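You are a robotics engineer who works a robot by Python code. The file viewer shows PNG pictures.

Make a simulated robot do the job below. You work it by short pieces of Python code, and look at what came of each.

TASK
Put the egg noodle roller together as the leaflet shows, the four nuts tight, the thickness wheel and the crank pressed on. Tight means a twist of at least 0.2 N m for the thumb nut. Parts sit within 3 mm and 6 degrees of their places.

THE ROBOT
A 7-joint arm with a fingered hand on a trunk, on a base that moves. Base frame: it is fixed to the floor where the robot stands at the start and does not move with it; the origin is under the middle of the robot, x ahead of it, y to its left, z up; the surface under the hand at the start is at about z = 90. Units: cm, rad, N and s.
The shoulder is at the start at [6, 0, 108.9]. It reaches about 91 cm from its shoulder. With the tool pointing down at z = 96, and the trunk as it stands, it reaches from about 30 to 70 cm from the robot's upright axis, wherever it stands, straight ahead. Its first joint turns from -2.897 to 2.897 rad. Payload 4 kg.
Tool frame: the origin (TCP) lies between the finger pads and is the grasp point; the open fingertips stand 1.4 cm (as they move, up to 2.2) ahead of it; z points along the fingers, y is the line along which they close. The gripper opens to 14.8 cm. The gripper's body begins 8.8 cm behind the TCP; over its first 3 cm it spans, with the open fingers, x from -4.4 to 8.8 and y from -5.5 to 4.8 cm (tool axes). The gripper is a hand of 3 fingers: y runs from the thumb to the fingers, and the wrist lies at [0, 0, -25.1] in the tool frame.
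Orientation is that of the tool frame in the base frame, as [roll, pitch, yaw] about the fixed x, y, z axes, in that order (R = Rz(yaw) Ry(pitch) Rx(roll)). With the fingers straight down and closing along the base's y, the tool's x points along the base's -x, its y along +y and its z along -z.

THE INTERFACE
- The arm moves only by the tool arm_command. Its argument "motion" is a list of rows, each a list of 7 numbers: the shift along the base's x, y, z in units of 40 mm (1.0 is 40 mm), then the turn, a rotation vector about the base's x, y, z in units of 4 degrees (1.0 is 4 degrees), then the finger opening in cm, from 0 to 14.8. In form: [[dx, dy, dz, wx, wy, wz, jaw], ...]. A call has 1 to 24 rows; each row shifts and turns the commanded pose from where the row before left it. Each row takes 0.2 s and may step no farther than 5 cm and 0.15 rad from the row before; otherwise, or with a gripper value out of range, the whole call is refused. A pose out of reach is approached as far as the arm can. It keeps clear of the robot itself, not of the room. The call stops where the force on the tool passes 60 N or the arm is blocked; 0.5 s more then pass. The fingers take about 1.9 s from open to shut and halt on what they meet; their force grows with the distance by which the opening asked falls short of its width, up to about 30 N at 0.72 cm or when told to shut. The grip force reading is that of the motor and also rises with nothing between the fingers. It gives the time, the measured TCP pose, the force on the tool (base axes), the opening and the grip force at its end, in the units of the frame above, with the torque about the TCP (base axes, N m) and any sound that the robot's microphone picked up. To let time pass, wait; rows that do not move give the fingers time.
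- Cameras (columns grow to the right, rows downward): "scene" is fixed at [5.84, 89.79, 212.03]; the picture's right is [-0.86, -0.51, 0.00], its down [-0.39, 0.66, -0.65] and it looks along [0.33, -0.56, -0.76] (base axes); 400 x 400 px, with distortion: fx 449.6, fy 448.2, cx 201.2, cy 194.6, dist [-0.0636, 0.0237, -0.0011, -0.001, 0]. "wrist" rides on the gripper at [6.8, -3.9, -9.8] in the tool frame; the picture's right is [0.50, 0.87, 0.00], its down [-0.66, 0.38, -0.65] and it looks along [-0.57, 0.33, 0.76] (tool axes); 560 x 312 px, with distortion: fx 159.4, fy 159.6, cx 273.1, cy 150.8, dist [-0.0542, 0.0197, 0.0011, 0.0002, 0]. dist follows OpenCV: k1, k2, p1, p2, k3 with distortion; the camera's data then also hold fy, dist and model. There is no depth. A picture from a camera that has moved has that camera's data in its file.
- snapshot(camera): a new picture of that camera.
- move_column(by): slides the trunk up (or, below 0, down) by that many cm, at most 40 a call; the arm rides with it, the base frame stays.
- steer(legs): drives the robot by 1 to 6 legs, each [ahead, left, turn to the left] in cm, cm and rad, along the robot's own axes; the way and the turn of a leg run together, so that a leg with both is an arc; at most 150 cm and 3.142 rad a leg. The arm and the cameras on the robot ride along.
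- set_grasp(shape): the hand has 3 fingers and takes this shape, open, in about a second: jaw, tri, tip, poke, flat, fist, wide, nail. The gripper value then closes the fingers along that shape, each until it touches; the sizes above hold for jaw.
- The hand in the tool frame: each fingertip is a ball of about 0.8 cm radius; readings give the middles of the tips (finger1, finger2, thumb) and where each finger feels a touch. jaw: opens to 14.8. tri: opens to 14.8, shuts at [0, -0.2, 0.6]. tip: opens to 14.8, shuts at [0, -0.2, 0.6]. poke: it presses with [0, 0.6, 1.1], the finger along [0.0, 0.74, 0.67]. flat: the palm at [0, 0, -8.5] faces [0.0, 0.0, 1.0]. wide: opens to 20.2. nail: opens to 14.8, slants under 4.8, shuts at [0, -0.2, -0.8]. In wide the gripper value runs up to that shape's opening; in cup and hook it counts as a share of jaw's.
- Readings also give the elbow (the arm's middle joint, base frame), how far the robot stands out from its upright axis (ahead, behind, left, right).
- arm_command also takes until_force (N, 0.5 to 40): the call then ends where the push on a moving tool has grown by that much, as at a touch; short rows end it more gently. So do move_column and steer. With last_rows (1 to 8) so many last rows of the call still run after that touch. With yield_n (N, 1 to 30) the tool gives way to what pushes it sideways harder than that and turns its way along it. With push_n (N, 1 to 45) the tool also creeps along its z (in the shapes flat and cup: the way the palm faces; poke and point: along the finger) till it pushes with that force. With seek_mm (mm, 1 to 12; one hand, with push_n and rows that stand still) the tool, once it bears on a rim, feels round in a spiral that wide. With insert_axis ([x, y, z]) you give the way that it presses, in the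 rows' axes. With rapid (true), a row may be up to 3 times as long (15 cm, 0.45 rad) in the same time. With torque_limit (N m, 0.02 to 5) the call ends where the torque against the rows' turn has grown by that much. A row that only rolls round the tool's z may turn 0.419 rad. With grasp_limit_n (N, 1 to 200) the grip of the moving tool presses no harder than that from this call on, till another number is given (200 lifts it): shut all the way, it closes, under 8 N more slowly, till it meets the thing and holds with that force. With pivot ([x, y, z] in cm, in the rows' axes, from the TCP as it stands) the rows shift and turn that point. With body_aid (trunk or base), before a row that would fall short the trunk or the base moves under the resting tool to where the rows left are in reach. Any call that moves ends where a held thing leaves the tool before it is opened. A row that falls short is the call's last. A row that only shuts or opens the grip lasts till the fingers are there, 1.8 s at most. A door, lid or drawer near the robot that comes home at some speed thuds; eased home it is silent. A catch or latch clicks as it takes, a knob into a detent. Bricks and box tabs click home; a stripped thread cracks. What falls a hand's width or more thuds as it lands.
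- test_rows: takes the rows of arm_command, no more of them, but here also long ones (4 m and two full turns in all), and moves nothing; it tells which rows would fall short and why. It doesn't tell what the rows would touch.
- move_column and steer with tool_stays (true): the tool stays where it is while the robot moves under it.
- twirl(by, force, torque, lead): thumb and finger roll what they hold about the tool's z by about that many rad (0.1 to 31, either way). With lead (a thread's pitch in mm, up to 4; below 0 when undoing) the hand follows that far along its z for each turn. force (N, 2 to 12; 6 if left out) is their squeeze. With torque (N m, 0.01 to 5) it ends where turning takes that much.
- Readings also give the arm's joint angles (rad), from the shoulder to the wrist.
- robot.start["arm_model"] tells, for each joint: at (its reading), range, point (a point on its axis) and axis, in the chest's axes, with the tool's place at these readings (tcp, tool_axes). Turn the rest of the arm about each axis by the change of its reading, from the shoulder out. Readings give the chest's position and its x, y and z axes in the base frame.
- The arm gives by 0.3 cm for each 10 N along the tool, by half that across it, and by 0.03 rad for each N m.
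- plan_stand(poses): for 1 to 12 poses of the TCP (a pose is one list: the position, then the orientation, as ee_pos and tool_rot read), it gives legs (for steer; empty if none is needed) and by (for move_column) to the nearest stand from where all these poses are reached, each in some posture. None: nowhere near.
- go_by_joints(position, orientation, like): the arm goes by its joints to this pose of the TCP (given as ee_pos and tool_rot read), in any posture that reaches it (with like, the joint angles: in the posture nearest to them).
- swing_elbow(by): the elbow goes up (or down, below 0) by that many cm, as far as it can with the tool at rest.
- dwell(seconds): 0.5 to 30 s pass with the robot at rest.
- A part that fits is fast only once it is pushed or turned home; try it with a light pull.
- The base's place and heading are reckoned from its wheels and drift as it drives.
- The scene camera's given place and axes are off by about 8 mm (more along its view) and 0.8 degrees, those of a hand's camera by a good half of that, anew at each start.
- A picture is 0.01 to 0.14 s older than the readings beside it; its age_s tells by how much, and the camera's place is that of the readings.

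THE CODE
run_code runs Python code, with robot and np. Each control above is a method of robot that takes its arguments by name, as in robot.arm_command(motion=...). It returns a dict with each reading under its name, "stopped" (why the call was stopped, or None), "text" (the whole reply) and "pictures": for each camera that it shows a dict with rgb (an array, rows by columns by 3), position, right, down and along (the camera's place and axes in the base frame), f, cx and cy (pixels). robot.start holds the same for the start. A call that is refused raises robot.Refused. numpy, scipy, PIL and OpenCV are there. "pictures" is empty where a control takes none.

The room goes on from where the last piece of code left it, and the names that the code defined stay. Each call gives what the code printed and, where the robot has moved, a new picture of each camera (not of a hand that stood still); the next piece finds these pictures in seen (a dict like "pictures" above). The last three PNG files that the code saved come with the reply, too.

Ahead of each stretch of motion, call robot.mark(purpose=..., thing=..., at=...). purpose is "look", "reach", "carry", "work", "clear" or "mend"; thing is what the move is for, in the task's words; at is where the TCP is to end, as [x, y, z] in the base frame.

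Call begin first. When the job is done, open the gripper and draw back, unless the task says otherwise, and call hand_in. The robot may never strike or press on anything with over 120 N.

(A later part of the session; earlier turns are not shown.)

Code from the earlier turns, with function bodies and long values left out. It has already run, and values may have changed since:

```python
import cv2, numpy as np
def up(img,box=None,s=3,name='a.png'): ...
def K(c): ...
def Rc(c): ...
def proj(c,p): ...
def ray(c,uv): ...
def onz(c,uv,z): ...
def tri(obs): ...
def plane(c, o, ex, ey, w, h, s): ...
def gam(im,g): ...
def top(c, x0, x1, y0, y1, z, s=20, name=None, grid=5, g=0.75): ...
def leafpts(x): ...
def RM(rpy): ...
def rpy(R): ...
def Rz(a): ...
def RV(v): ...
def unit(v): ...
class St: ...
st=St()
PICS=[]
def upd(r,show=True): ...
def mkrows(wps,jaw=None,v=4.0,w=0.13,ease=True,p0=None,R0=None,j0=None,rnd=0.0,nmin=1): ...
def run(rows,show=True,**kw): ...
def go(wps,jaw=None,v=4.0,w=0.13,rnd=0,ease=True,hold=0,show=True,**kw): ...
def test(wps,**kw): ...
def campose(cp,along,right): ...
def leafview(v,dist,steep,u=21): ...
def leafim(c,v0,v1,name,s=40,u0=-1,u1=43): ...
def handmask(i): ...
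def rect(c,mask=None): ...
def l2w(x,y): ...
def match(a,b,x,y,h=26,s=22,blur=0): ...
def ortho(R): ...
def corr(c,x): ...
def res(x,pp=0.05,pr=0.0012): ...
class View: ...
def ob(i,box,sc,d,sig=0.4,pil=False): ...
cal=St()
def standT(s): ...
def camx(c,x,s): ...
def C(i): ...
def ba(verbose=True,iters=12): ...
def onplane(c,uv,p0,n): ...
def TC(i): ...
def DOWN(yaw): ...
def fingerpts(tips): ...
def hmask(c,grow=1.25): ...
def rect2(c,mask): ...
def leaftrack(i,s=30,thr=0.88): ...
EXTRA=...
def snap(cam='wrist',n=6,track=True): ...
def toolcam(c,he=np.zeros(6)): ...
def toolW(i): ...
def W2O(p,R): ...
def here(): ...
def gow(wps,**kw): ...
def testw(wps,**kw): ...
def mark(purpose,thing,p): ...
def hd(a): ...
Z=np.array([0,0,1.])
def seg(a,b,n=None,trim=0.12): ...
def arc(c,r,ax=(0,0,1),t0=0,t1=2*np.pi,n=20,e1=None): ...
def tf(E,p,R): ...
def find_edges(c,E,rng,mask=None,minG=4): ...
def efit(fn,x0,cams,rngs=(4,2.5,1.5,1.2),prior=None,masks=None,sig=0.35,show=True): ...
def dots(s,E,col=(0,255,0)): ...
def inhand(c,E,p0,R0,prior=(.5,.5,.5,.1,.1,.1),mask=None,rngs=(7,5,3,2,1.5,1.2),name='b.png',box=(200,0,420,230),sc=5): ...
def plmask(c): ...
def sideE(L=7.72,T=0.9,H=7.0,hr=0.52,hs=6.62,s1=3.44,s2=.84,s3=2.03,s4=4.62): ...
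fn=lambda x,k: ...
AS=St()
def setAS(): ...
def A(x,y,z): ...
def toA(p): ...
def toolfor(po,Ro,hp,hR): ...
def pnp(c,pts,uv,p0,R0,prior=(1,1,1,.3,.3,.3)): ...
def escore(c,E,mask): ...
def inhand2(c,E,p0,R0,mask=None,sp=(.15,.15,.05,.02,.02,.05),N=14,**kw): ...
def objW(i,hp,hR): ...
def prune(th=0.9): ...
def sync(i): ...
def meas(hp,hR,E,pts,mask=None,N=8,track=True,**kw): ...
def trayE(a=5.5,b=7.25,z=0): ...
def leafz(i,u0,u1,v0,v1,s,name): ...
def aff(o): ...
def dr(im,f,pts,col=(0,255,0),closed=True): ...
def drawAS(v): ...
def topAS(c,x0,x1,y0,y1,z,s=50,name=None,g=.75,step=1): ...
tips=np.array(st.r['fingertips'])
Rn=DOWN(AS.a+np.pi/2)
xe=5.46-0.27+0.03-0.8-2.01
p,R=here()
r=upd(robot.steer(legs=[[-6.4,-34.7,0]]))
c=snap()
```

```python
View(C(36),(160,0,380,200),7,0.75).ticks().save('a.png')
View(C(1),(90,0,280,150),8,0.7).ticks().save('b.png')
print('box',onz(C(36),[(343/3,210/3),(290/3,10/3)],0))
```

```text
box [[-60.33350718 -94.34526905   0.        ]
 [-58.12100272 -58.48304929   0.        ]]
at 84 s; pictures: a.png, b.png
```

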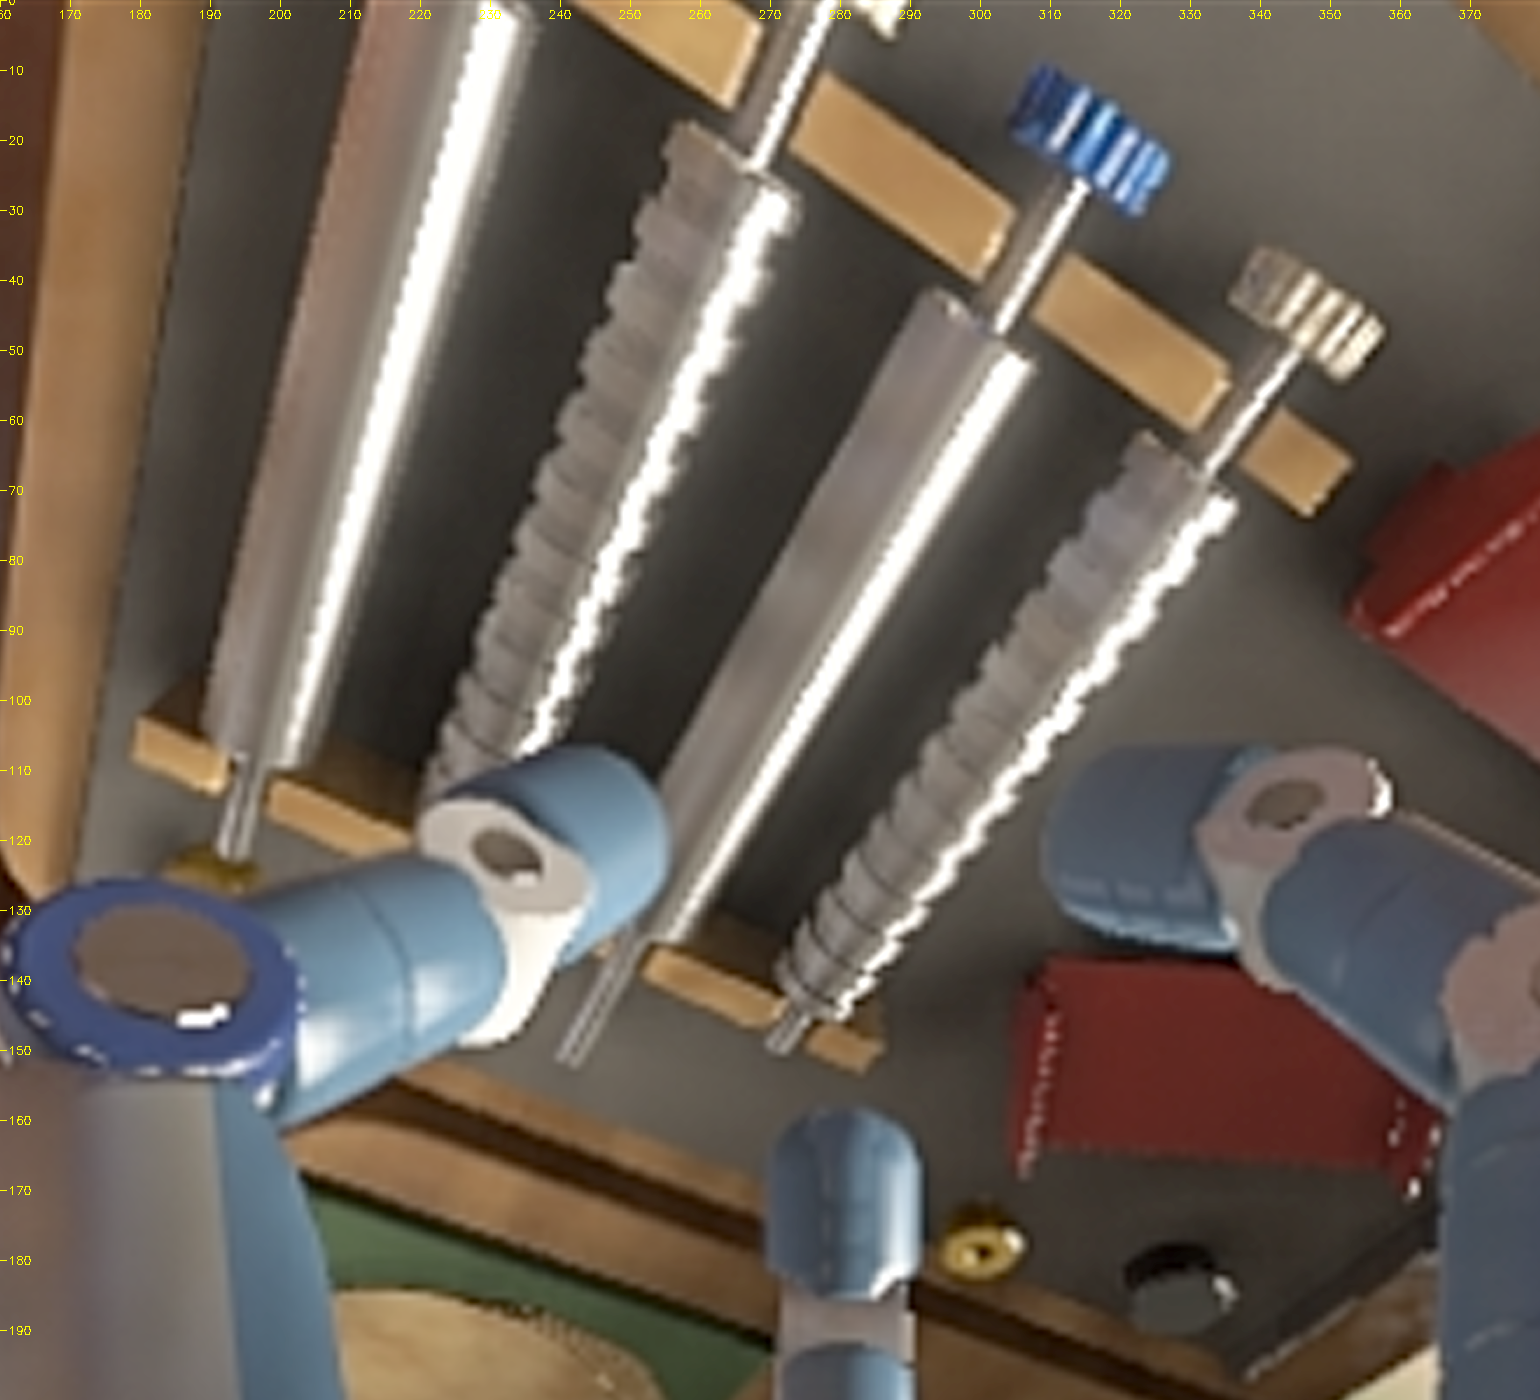

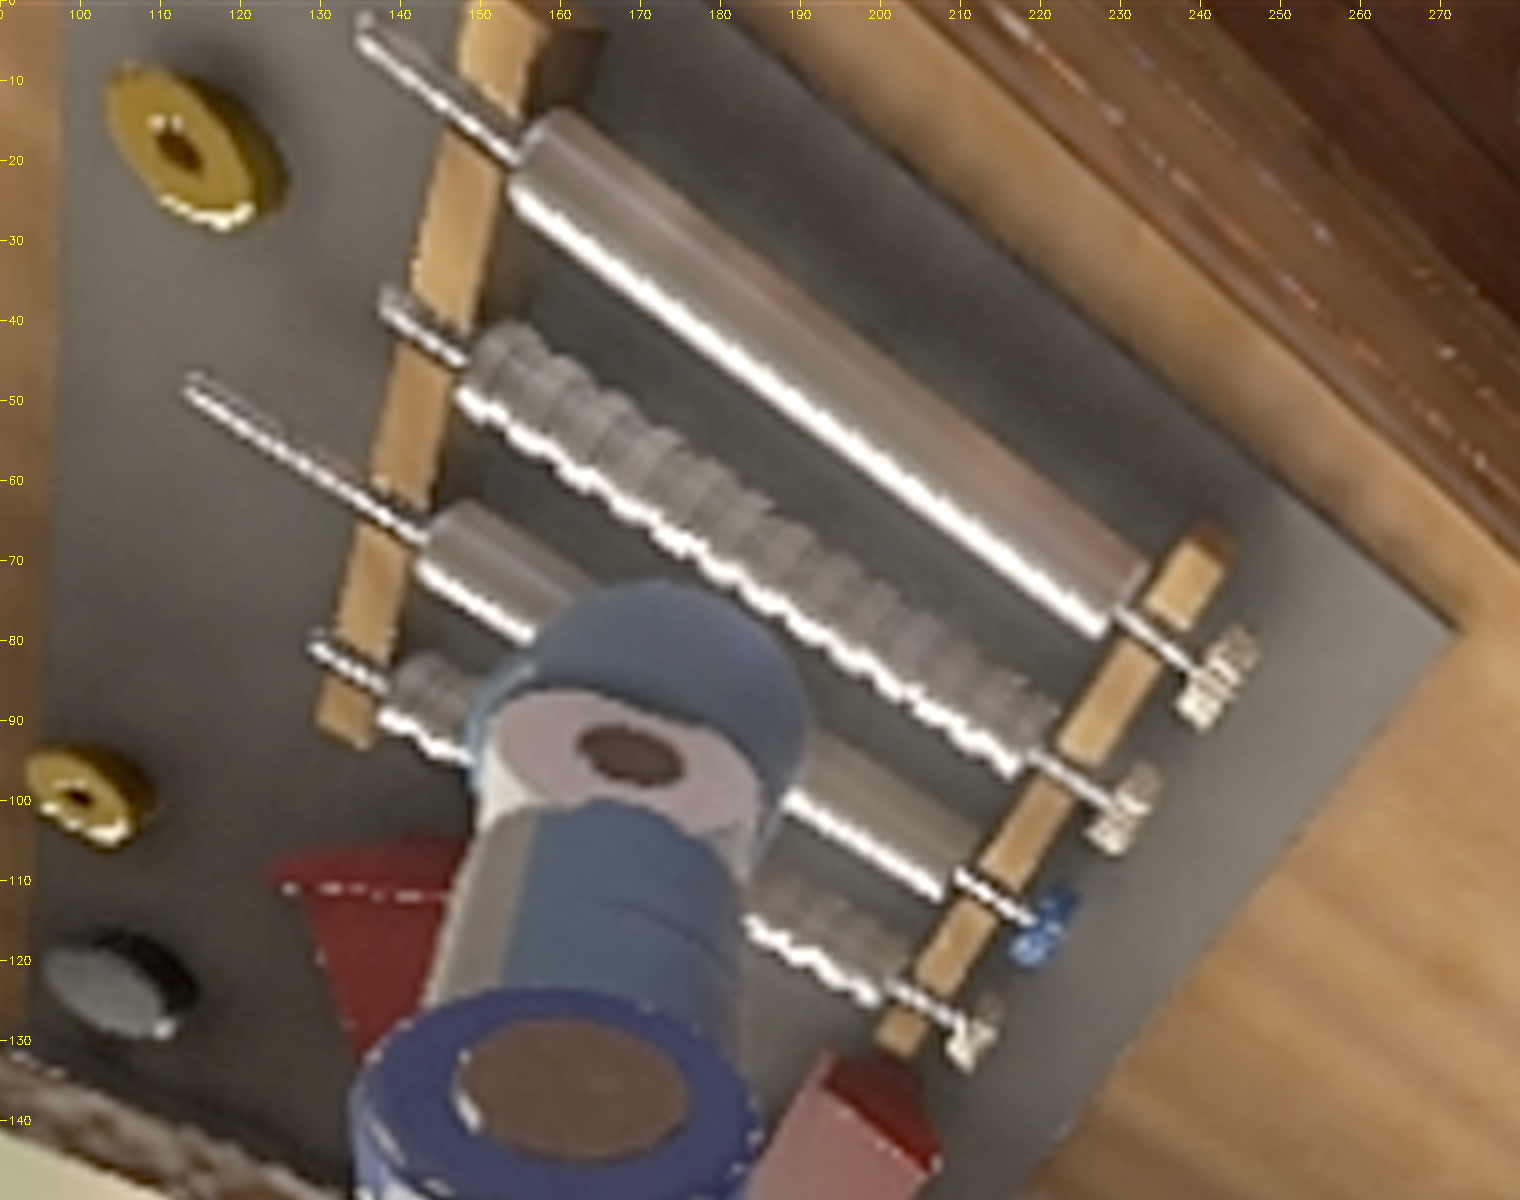

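```python
ob(36,(160,0),7,dict(R1g=(1091,140),R1t=(571,1056),C2g=(1307,314),C2t=(781,1045),R2t=(232,852),nut2=(982,1252),wheel=(1178,1303)),0.4)
ob(1,(90,0),8,dict(R1g=(1044,927),R1t=(194,385),C2g=(975,1033),C2t=(317,641),R2t=(366,28),R2g=(1217,679),C1g=(1122,809),C1t=(390,302),nut2=(78,796),wheel=(108,994),nut3=(177,147),mRfl=(1459,630)),0.4)
ob(36,(0,0),3,dict(lfBR=(1353,130)),0.5); ob(7,(0,0),3,dict(lfBR=(548,127)),0.5); ob(2,(0,0),3,dict(lfBR=(672,141)),0.5,pil=True)
ob(15,(0,0),3,dict(R1g=(188,151),C2g=(261,256),wheel=(82,432),nut1=(336,470)),0.8)
ob(7,(0,0),3,dict(nut1=(205,104)),0.5)
ob(0,(205,80),9,dict(R1g=(611,648),C2g=(510,596),C1g=(710,704),R2g=(815,757)),0.6,pil=True)
EXTRA.append((('R1g','R1t','C2g','C2t','R2t','R2g','C1g'),lambda *p:np.array([q[2]-p[0][2] for q in p[1:]])/.03))
ba(['R1g','R1t','C2g','C2t','R2t','R2g','C1g','nut1','nut2','nut3','wheel','lfBR','mRfl']); setAS()
top(C(36),24,52,-60,-24,cal.X['R1g'][2],45,'a.png',1)
```

```text
he [-0.5567  0.1012 -0.1333 -0.0046 -0.0064 -0.0064] sd [0.0203 0.0361 0.0371 0.0005 0.0006 0.0006]
sc [ 0.2447  0.2797  0.1652 -0.0014  0.014   0.0001] chi 273.6 1464 prior 100.6 tips [ 2.1  1.1 -2.   0.3 -1.1 -1.2 -0.5 -0.3 -1.   1.4 -0.6 -1.7]
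{1: array([-0.3001, -0.063 ,  0.0017]), 2: array([-0.2471, -0.0243,  0.0036])}
mRfl [ 28.38 -22.14  90.63] [0.11 0.09 0.26] 0:0.2,0.1 1:-0.1,0.1
nut1 [ 65.61 -40.35  91.91] [0.15 0.28 0.27] 0:0.3,0.1 2:0.3,-0.6 15:0.4,0.5 7:-0.2,0.2
nut2 [ 53.79 -57.79  91.99] [0.24 0.26 0.3 ] 0:0.1,0.3 1:-0.1,0.0 36:0.1,0.0
wheel [ 61.52 -57.46  92.44] [0.14 0.16 0.15] 0:0.5,-0.2 1:0.2,-0.3 36:0.0,0.0 15:0.1,1.7
nut3 [ 33.7  -53.83  91.39] [0.24 0.41 0.57] 0:0.2,0.3 1:-0.1,0.1
R1g [ 41.91 -29.37  93.35] [0.06 0.07 0.09] 36:0.1,0.2 1:0.3,-0.4 15:0.3,-0.0 0:-0.0,0.2
R1t [ 38.07 -52.61  93.35] [0.09 0.1  0.09] 36:-0.2,0.2 1:0.1,0.1
C2g [ 46.87 -30.21  93.35] [0.07 0.07 0.09] 36:0.4,0.1 1:0.2,-0.7 15:-0.4,-0.1 0:0.2,0.0
C2t [ 43.58 -50.12  93.35] [0.09 0.1  0.09] 36:-0.1,0.1 1:0.1,0.1
R2t [ 28.57 -48.83  93.35] [0.07 0.09 0.09] 36:-0.2,-0.1 1:-0.2,0.2
R2g [ 32.12 -27.69  93.35] [0.1  0.09 0.09] 1:-0.1,-0.1 0:-0.3,0.4
C1g [ 37.06 -28.63  93.35] [0.11 0.09 0.09] 1:0.0,-0.0 0:0.0,-0.1
lfBR [ 61.83 -24.89  90.19] [0.09 0.06 0.13] 36:-0.1,-0.5 7:-0.4,0.5 2:-0.2,-0.2
AS [50.5    5.644 91.654] -0.4937 hx 6.62 hy 8.513 top 102.18
at 84 s; pictures: a.png
```

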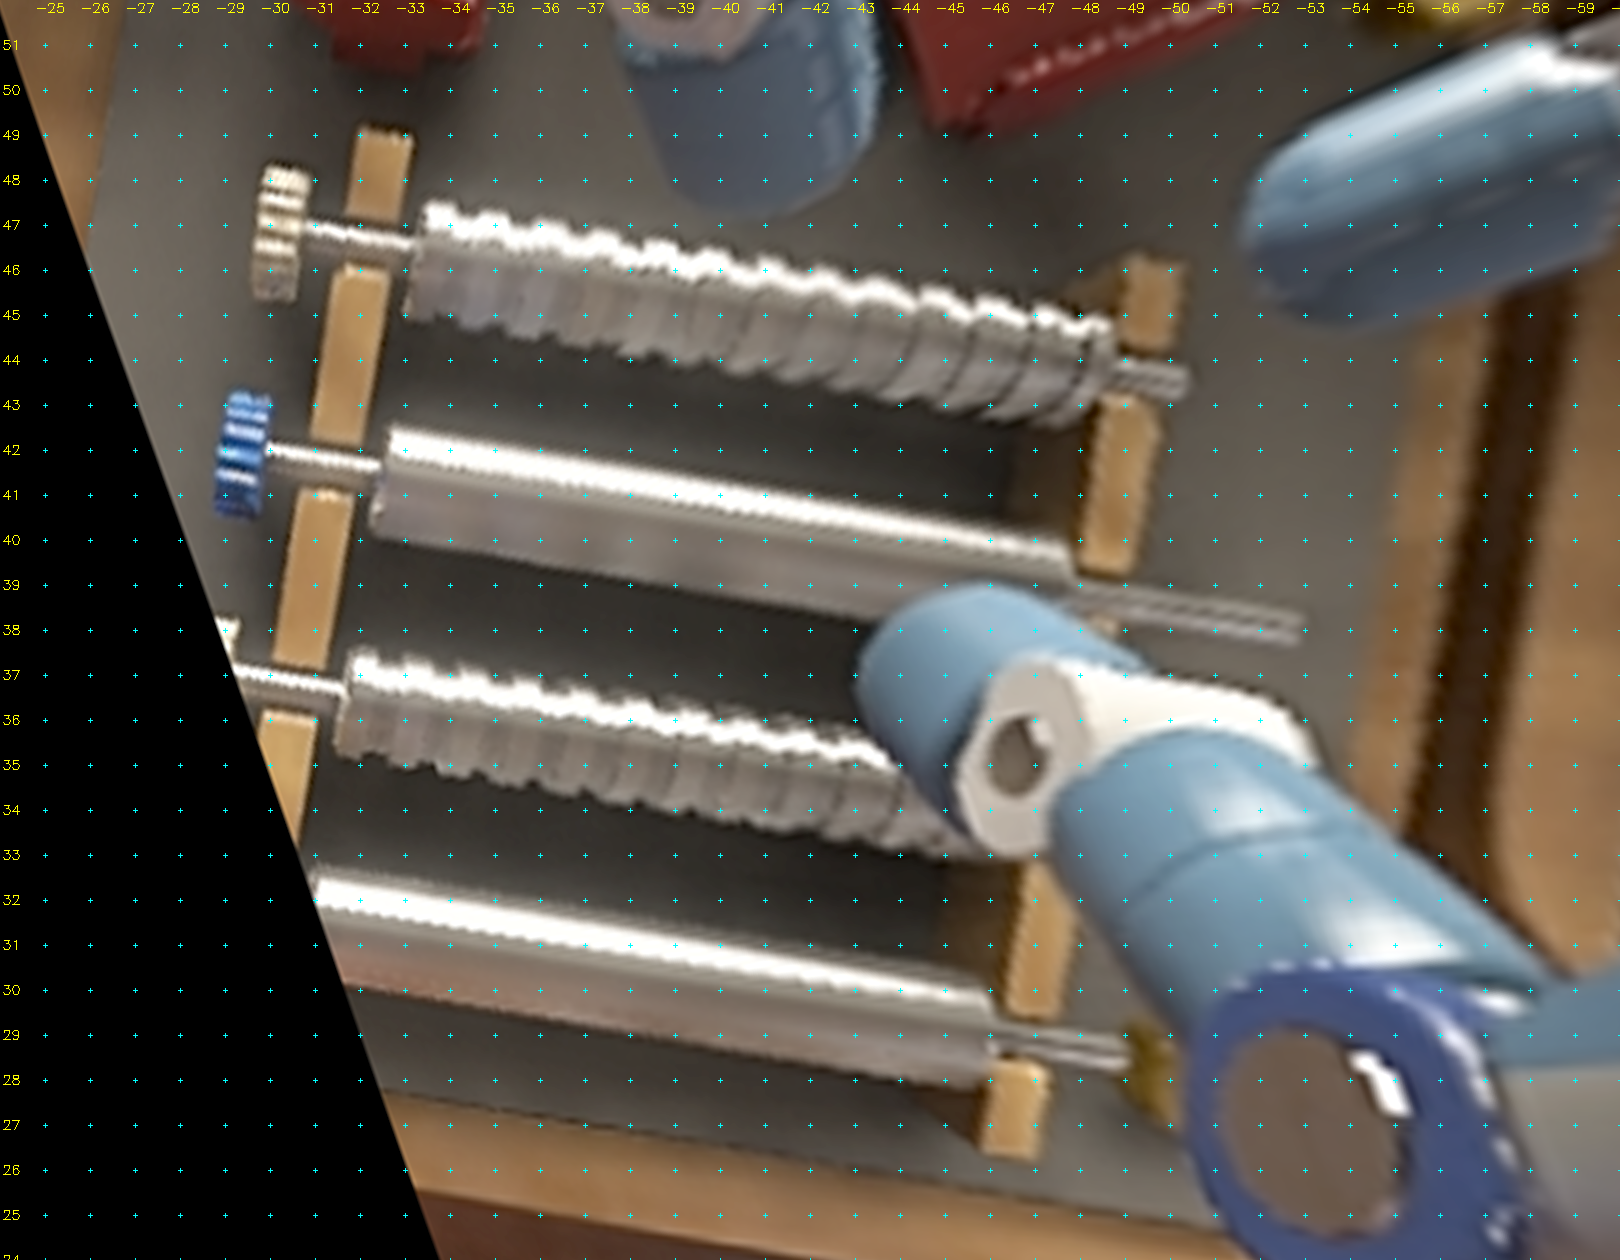

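```python
def sil(cam,r,y0,y1,n):
    d=np.array([cam[0],0,cam[2]]); D=np.linalg.norm(d); d/=D; e=np.array([d[2],0,-d[0]]); cs=r/D; sn=np.sqrt(1-cs*cs)
    return np.concatenate([seg(r*(cs*d+s*sn*e)+[0,y0,0],r*(cs*d+s*sn*e)+[0,y1,0],n) for s in(-1,1)])
def rollE(cam,tip=-13.05,R=1.23,hb=7.4):
    d=unit([cam[0],0,cam[2]])
    return np.concatenate([sil(cam,R,-hb,hb,40),sil(cam,.39,hb+.3,9.9,8),sil(cam,.39,tip,-hb-1.5,6),arc([0,hb,0],R,(0,1,0),-1.3,1.3,12,e1=d),arc([0,10,0],1.33,(0,1,0),-1.3,-.4,4,e1=d),arc([0,10,0],1.33,(0,1,0),.5,1.4,4,e1=d),arc([0,11,0],1.33,(0,1,0),-1.3,1.3,10,e1=d)])
def rfit(cams,p0,R0,tip,masks=None,prior=(.3,.3,.3,.03,.03),rngs=(3,2,1.5,1.2),show=True,**kw):
    def pose(x): return p0+x[:3],R0@RV([x[3],0,x[4]])
    def fn(x,k):
        p,R=pose(x); return tf(rollE(R.T@(cams[k]['position']-p),tip,**kw),p,R)
    x=efit(fn,np.zeros(5),cams,rngs=rngs,prior=prior,masks=masks,show=show); return pose(x)+(fn(x,0),)
aR=1.407; cR=cal.X['R1g']-10.5*hd(aR)
pR,RR,E=rfit([C(36),C(1)],cR,Rz(aR-np.pi/2),-13.05,[hmask(PICS[36]),handmask(1)]); print(pR,rpy(RR))
View(C(36),(160,0,380,200),6,0.75).dots(E).save('a.png')
aR=rpy(RR)[2]+np.pi/2; RG=DOWN(aR); gR=pR+0.4*hd(aR)+0.75*RG[:,1]+0.5*Z
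sync(36); mark('reach','drive roller (blue gear)',gR)
gow([(gR+5*Z,RG,4.8),(gR,RG,4.8)],rnd=1.5,v=3)
c=snap()
p2,R2,E=rfit([C(c)],pR,RR,-13.05,[hmask(c,1.1)],prior=(.2,.2,.05,.005,.02)); print(p2-pR,rpy(R2))
View(C(c),(160,0,420,240),5,0.75).dots(E).save('b.png')
pt,Rt=toolW(c['id']); print(Rt.T@(p2-pt),st.r['fingertips'])
```

```text
fit [-0.1683 -0.0459  0.0879 -0.0322 -0.0178] sd [0.013 0.009 0.036 0.005 0.002] n 198 med px 0.33
[ 40.02458978 -39.77577386  93.43786535] [-0.03218746 -0.00028617 -0.18157569]
t 85.9 pos [41.15, -39.41, 93.88] rot [-3.135, 0.0, 1.386] F [-0.3, 0.5, 0.0] T [-0.03, 0.01, -0.01] w 4.82 g 0.0 stop None
   | joints allow a turn about the tool's z of: [4.363, -2.967]
pic 38 wrist
fit [ 0.272   0.0562 -0.0722  0.0024  0.0102] sd [0.009 0.007 0.029 0.003 0.001] n 106 med px 0.15
[ 0.27200566  0.0562053  -0.07216833] [-0.02978316  0.00003079 -0.17134962]
[-0.45487348 -0.72014631  0.6385938 ] [[2.75, 1.59, 0.57], [-2.69, 1.54, 0.6], [-0.03, -3.25, 0.67]]
at 86 s; pictures: scene, wrist, a.png, b.png
```

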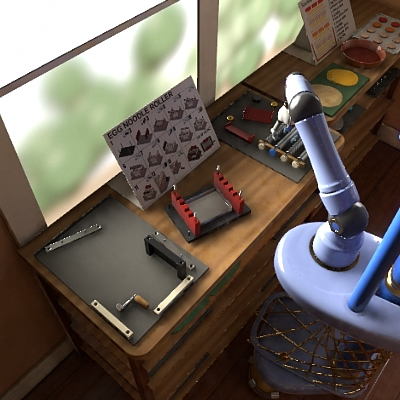

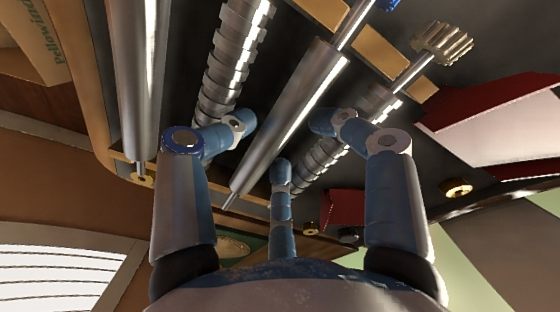

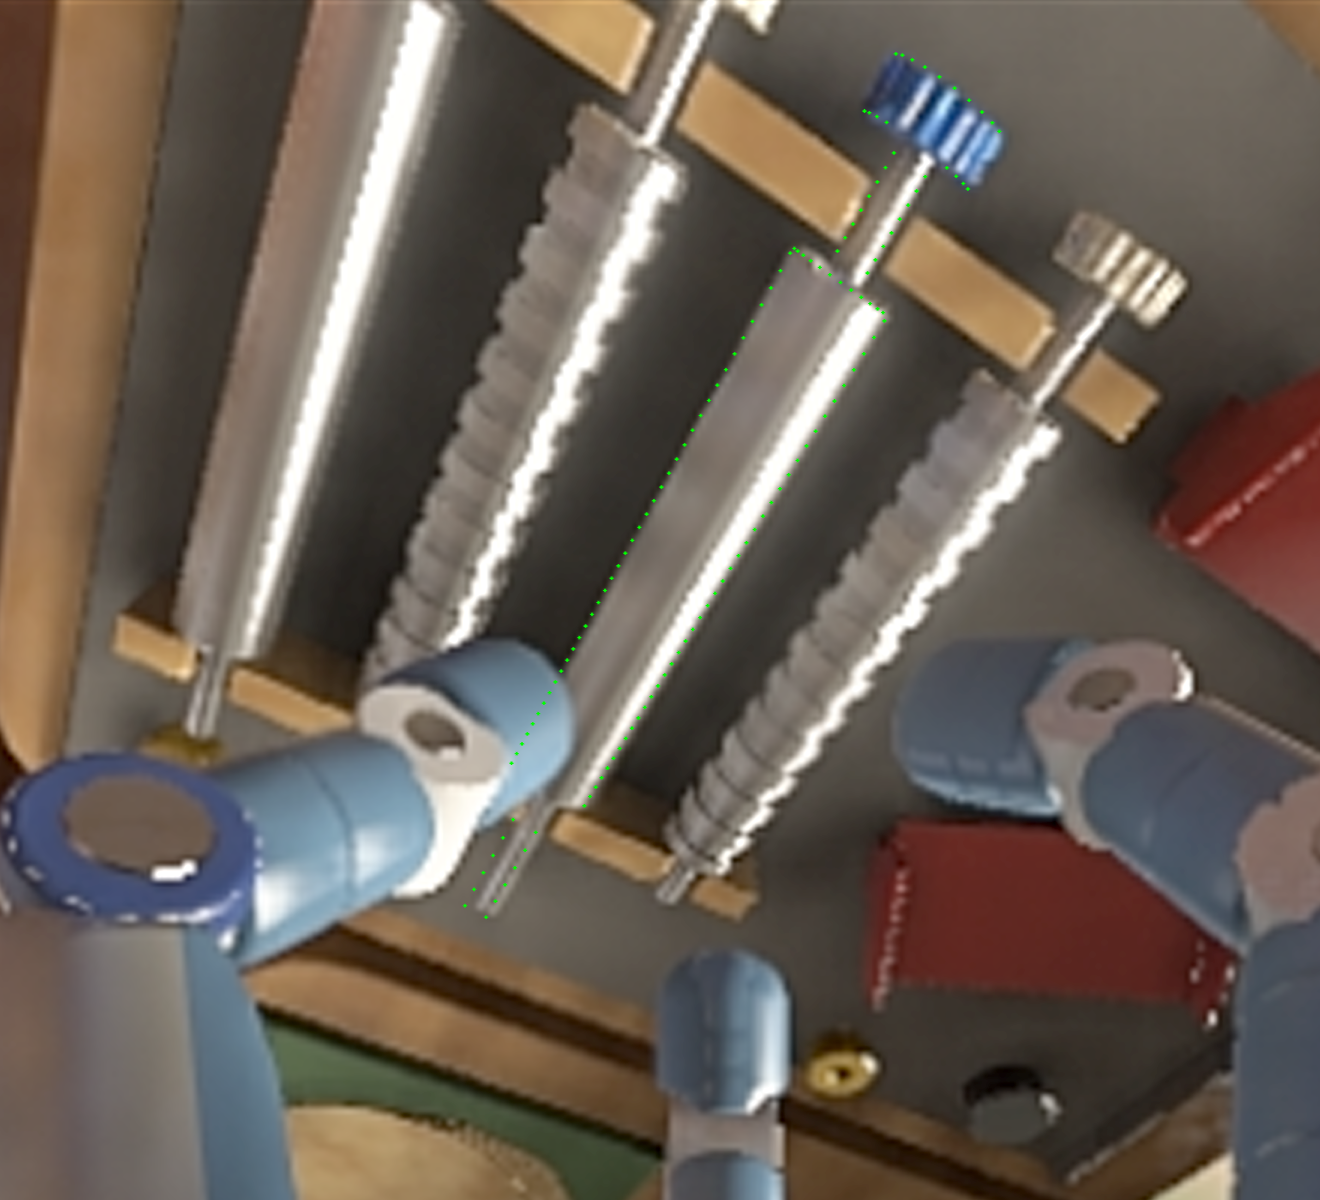

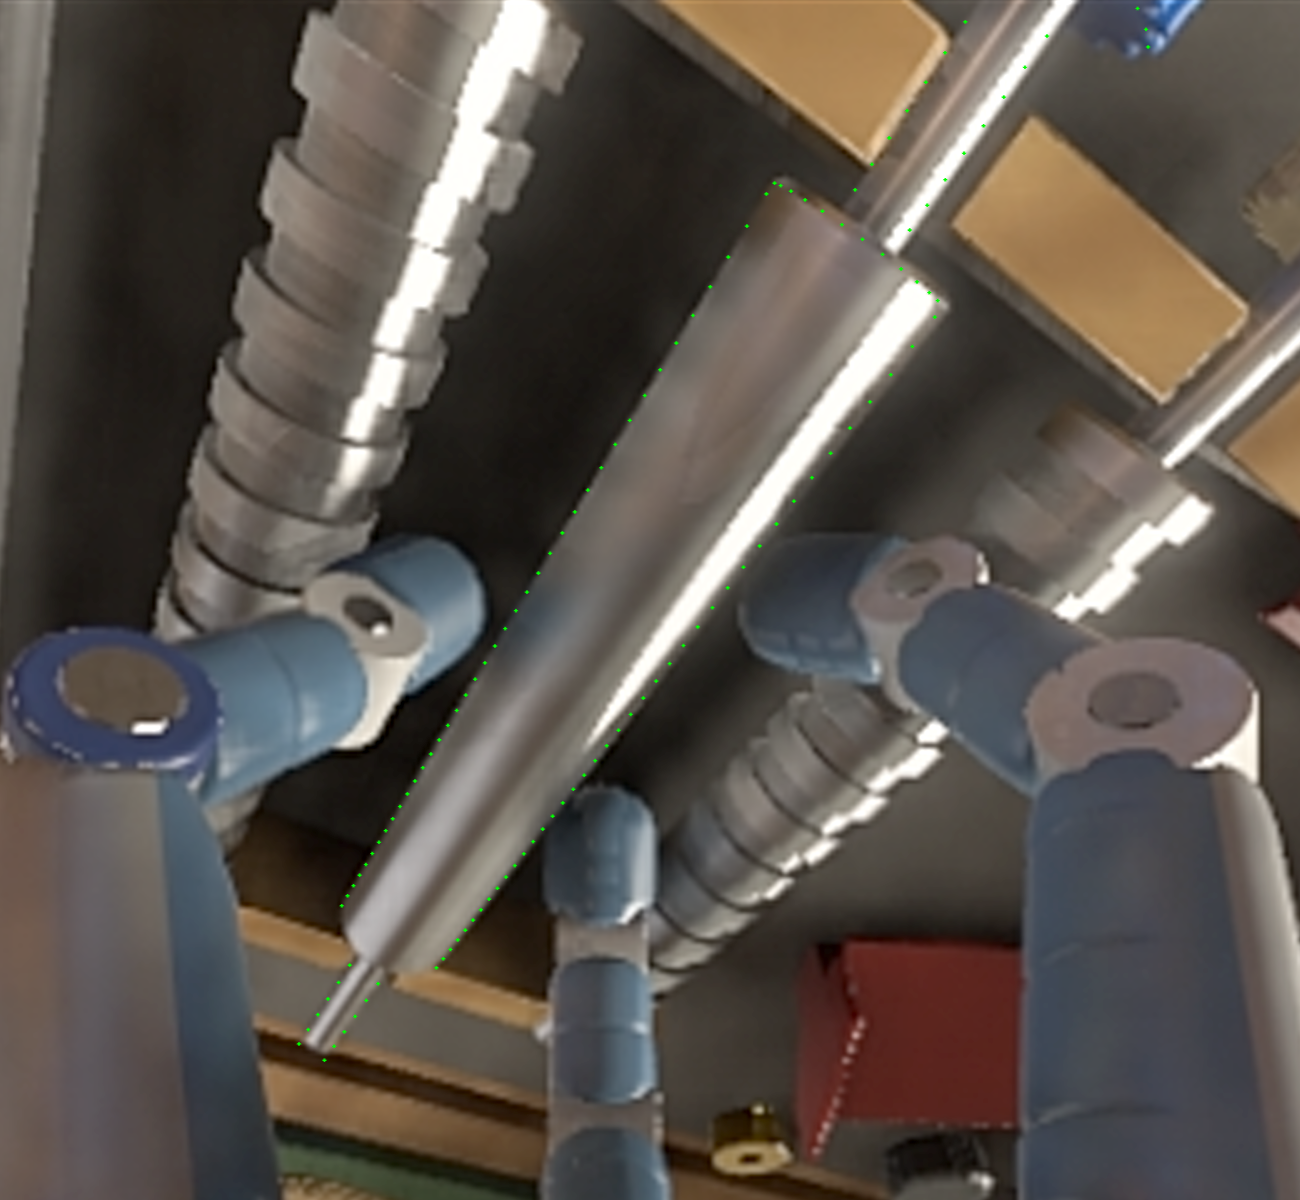

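```python
r=run([[0]*6+[2.7]]*2,grasp_limit_n=16); print(r['fingertips'])
```

```text
t 88.1 pos [41.21, -39.26, 94.09] rot [-3.135, -0.001, 1.384] F [0.0, 1.8, 1.3] T [0.03, 0.01, 0.0] w 2.99 g 13.6 stop None
   | mean force: [-0.38, 0.13, 0.54]
   | touch: [[0.76, 0.49, 0.77], [-0.6, 0.5, 0.78], [0.0, -1.99, 0.58]]
   | joints allow a turn about the tool's z of: [4.363, -2.967]
[[0.79, 0.99, 0.2], [-0.71, 1.02, 0.02], [0.02, -2.47, 0.63]]
at 88 s; pictures: scene, wrist
```

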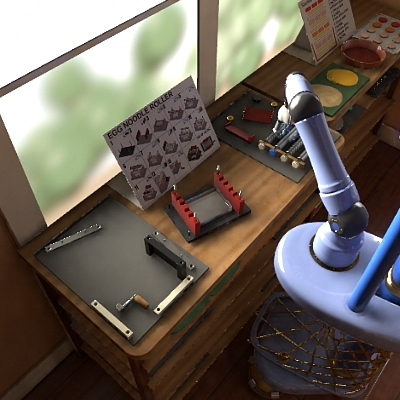

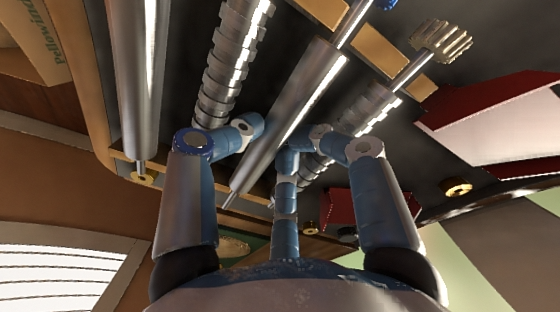

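```python
c=snap()
pt,Rt=toolW(c['id']); hp,hR=Rt.T@(p2-pt),Rt.T@R2
View(C(c),(200,60,380,220),6,0.75).save('a.png')
mark('carry','drive roller (blue gear)',A(-4.03+.7,.4,6.7))
p,R=here()
gow([(p+3.5*Z,None)],v=1.5)
print(st.r['fingertips'])
c=snap()
def rhand(c,hp,hR,tip,name='b.png',**kw):
    m=hmask(c,1.05)
    p,R,E=rfit([TC(c)],hp,hR,tip,[m],prior=(.3,.3,.3,.06,.06),rngs=(6,4,3,2,1.5,1.2),**kw)
    if name: View(TC(c),(160,0,420,240),5,0.75).dots(E).save(name)
    print('inhand',p.round(3),'axis',R[:,1].round(4)); return p,R
hp,hR=rhand(c,hp,hR,-13.05)
```

```text
pic 39 wrist
t 89.6 pos [41.32, -39.4, 97.55] rot [-3.135, -0.001, 1.384] F [-0.6, 0.1, -0.8] T [0.0, 0.04, -0.01] w 2.67 g 0.0 stop stopped in row 4: the held thing left the tool; the commanded pose is now the measured one
   | joints allow a turn about the tool's z of: [4.363, -2.967]
   | stopped in row 4: the held thing left the tool; the commanded pose is now the measured one
[[1.85, 1.03, 0.58], [-1.8, 0.97, 0.49], [-0.01, -2.26, 0.6]]
pic 40 wrist
fit [-0.1983 -0.1477 -0.7943  0.0388  0.0041] sd [0.009 0.014 0.043 0.007 0.003] n 62 med px 0.24
inhand [-0.534 -0.81  -0.176] axis [ 0.9998 -0.0158 -0.0092]
at 90 s; pictures: scene, wrist, a.png, b.png
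```

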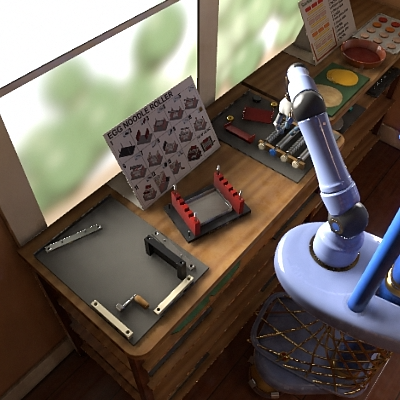

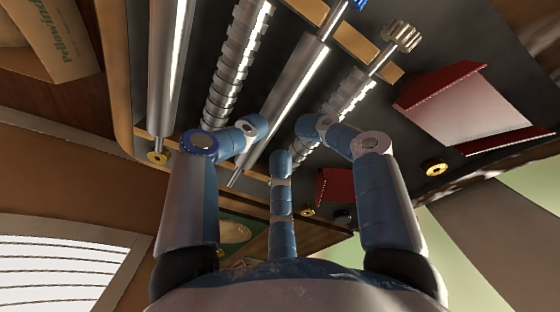

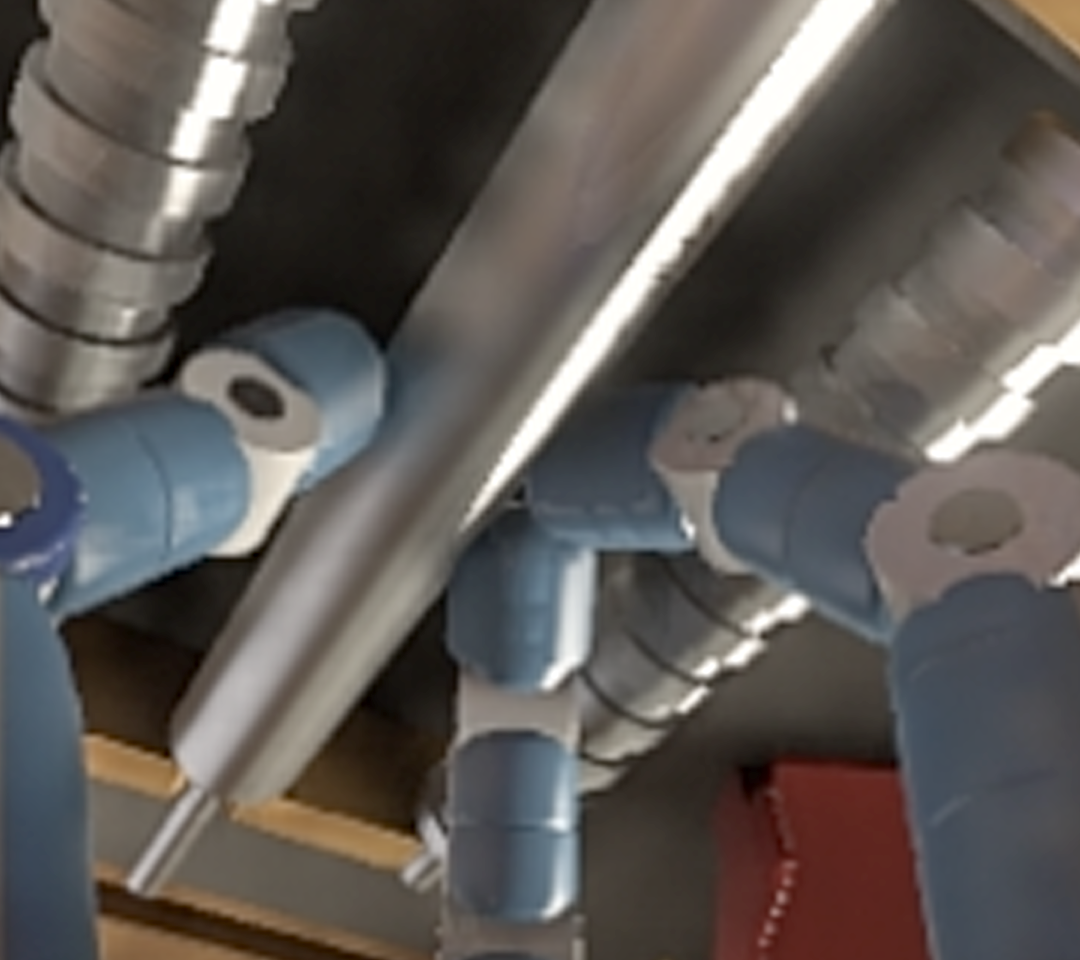

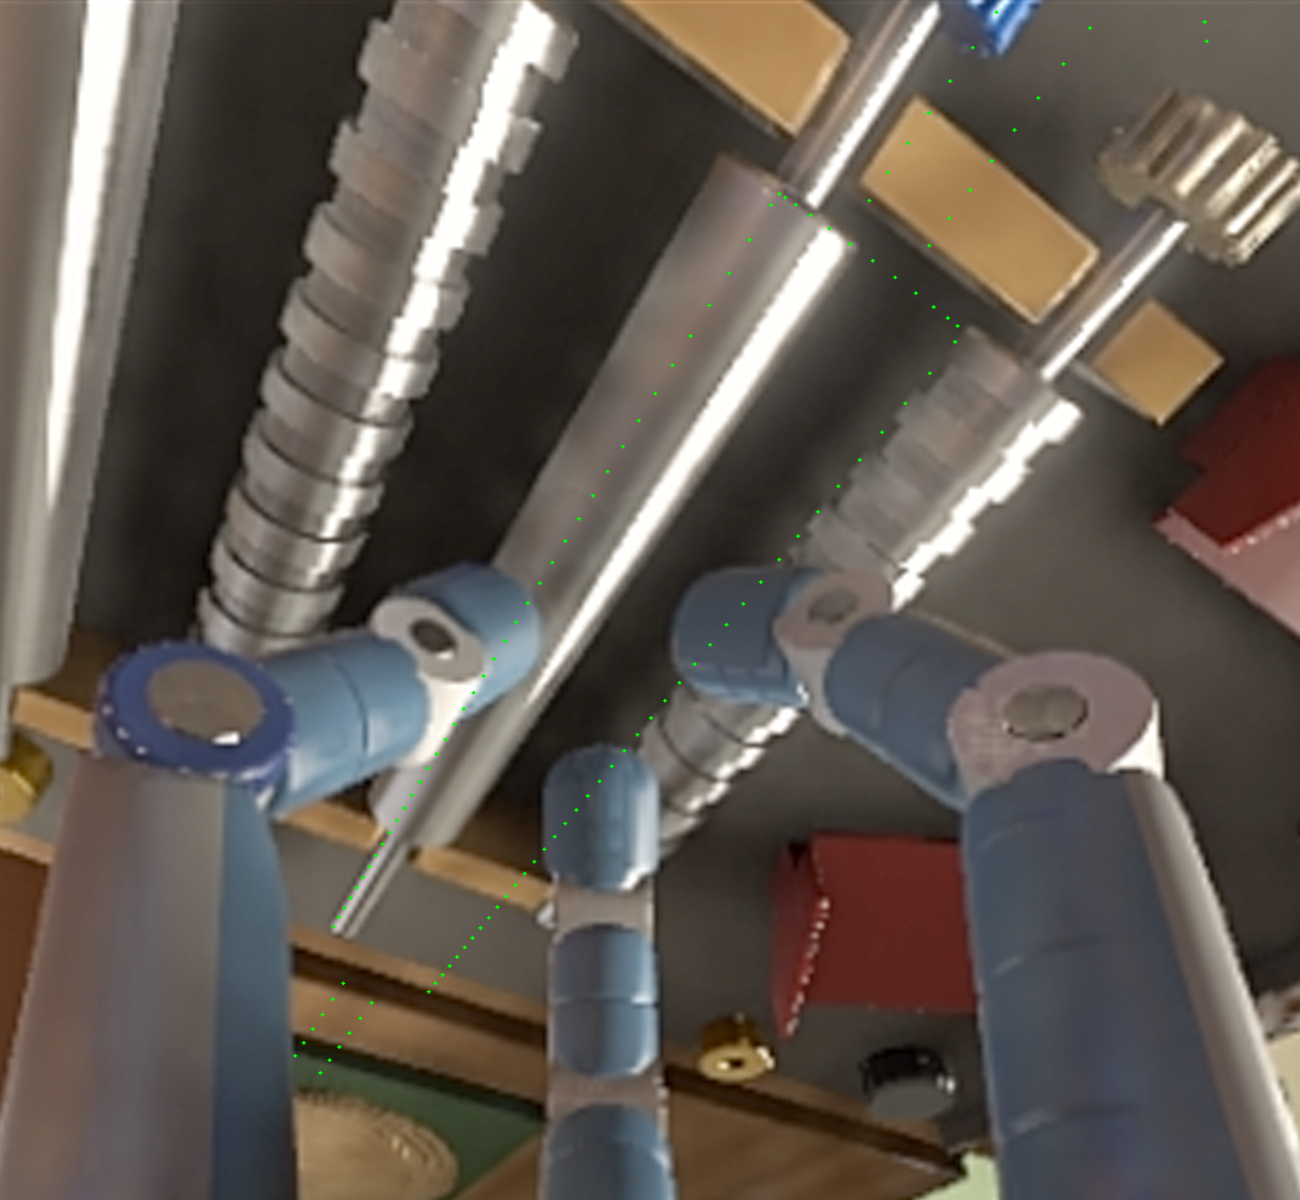

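```python
c=PICS[40]
p2,R2,E=rfit([C(c)],p2,R2,-13.05,[hmask(c,1.1)],prior=(.2,.2,.03,.005,.02)); print(p2,rpy(R2))
aR=rpy(R2)[2]+np.pi/2; RG=DOWN(aR); gR=p2+0.4*hd(aR)+0.75*RG[:,1]; gR[2]=93.35-0.3
sync(40); mark('mend','drive roller (blue gear)',gR)
gow([(gR+3.6*Z,RG,4.8)],ease=False); gow([(gR,RG,4.8)],v=2)
r=run([[0]*6+[0]]*3,grasp_limit_n=18); print(r['fingertips'])
c=snap(); View(C(c),(200,60,380,220),6,0.75).save('a.png')
```

```text
fit [-0.1035 -0.0575 -0.0089  0.002   0.0009] sd [0.009 0.009 0.027 0.005 0.001] n 102 med px 0.3
[ 40.19312984 -39.77705498  93.35676233] [-0.02776412  0.0000577  -0.17041474]
t 90.3 pos [41.1, -39.37, 96.73] rot [3.136, 0.002, 1.394] F [0.1, 0.5, 0.4] T [0.0, -0.01, 0.03] w 4.72 g 0.0 stop None
   | joints allow a turn about the tool's z of: [4.363, -2.967]
t 91.1 pos [41.26, -39.63, 93.1] rot [-3.137, -0.001, 1.399] F [0.4, -0.6, 1.4] T [0.05, 0.06, -0.01] w 4.86 g 0.3 stop None
   | touch: [-, -, [0.08, -4.73, -0.99]]
   | joints allow a turn about the tool's z of: [4.363, -2.967]
t 92.8 pos [41.25, -39.49, 93.02] rot [-3.139, -0.001, 1.399] F [1.8, -0.4, -0.1] T [0.01, -0.02, 0.01] w 2.13 g 0.1 stop None
   | mean force: [0.57, -0.12, -0.01]
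   | touch: [[1.34, 0.2, 0.27], [-1.18, 0.34, 0.38], [0.04, -1.95, 0.32]]
   | joints allow a turn about the tool's z of: [4.363, -2.967]
[[1.21, 0.74, 0.64], [-1.08, 0.75, 0.69], [-0.03, -2.68, 0.61]]
pic 41 wrist
at 93 s; pictures: scene, wrist, a.png
```

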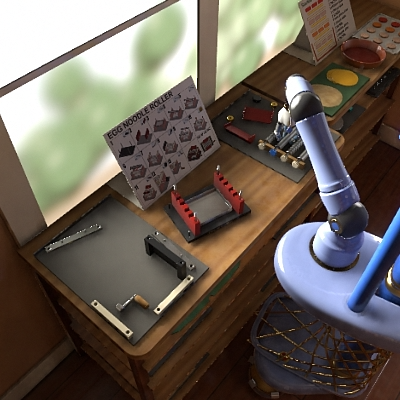

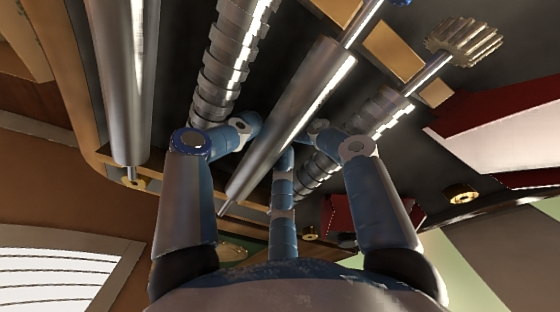

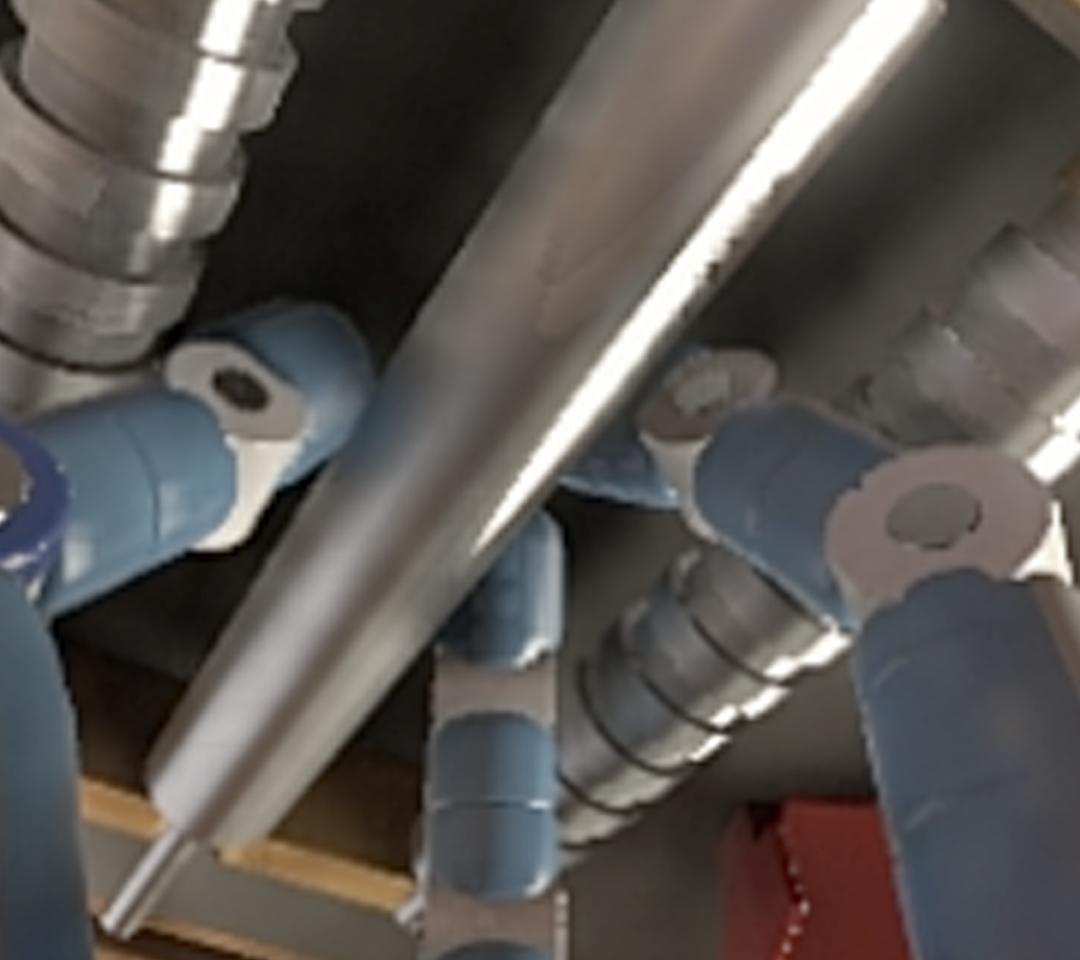

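```python
r=run([[0]*6+[0]]*2); print(r['fingertips'])
if r['gripper_force']>10:
    mark('carry','drive roller (blue gear)',A(-4.03+.8,.4,5.8))
    p,R=here()
    gow([(p+4*Z,None)],v=1.5); print(st.r['fingertips'])
    c=snap(); pt,Rt=toolW(41); hp,hR=Rt.T@(p2-pt),Rt.T@R2
    hp,hR=rhand(c,hp,hR,-13.05)
```

```text
t 94.4 pos [41.21, -39.6, 93.1] rot [-3.139, -0.001, 1.399] F [0.0, -0.2, -0.4] T [0.02, -0.07, -0.02] w 1.55 g 18.2 stop None
   | mean force: [1.4, -0.4, -0.03]
   | touch: [[2.06, 0.29, -1.16], [-1.96, 0.27, -1.21], [-0.04, -1.9, -0.85]]
   | joints allow a turn about the tool's z of: [4.363, -2.967]
[[0.49, 0.03, 0.44], [-0.56, 0.05, 0.47], [0.05, -1.76, 0.32]]
t 96.3 pos [41.04, -39.45, 97.03] rot [-3.139, -0.001, 1.399] F [-0.2, -0.8, -3.2] T [0.01, -0.01, -0.02] w 1.55 g 17.8 stop None
   | touch: [[2.12, 0.32, -1.13], [-2.04, 0.29, -1.17], [0.01, -1.97, -0.8]]
   | joints allow a turn about the tool's z of: [4.363, -2.967]
[[0.49, 0.03, 0.44], [-0.56, 0.05, 0.47], [0.05, -1.76, 0.32]]
pic 42 wrist
fit [ 0.3844  0.2719  0.2221 -0.1382 -0.0388] sd [0.009 0.019 0.06  0.007 0.002] n 66 med px 0.2
inhand [ 0.015 -0.549 -0.191] axis [0.9849 0.0419 0.1682]
at 96 s; pictures: scene, wrist, b.png
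```

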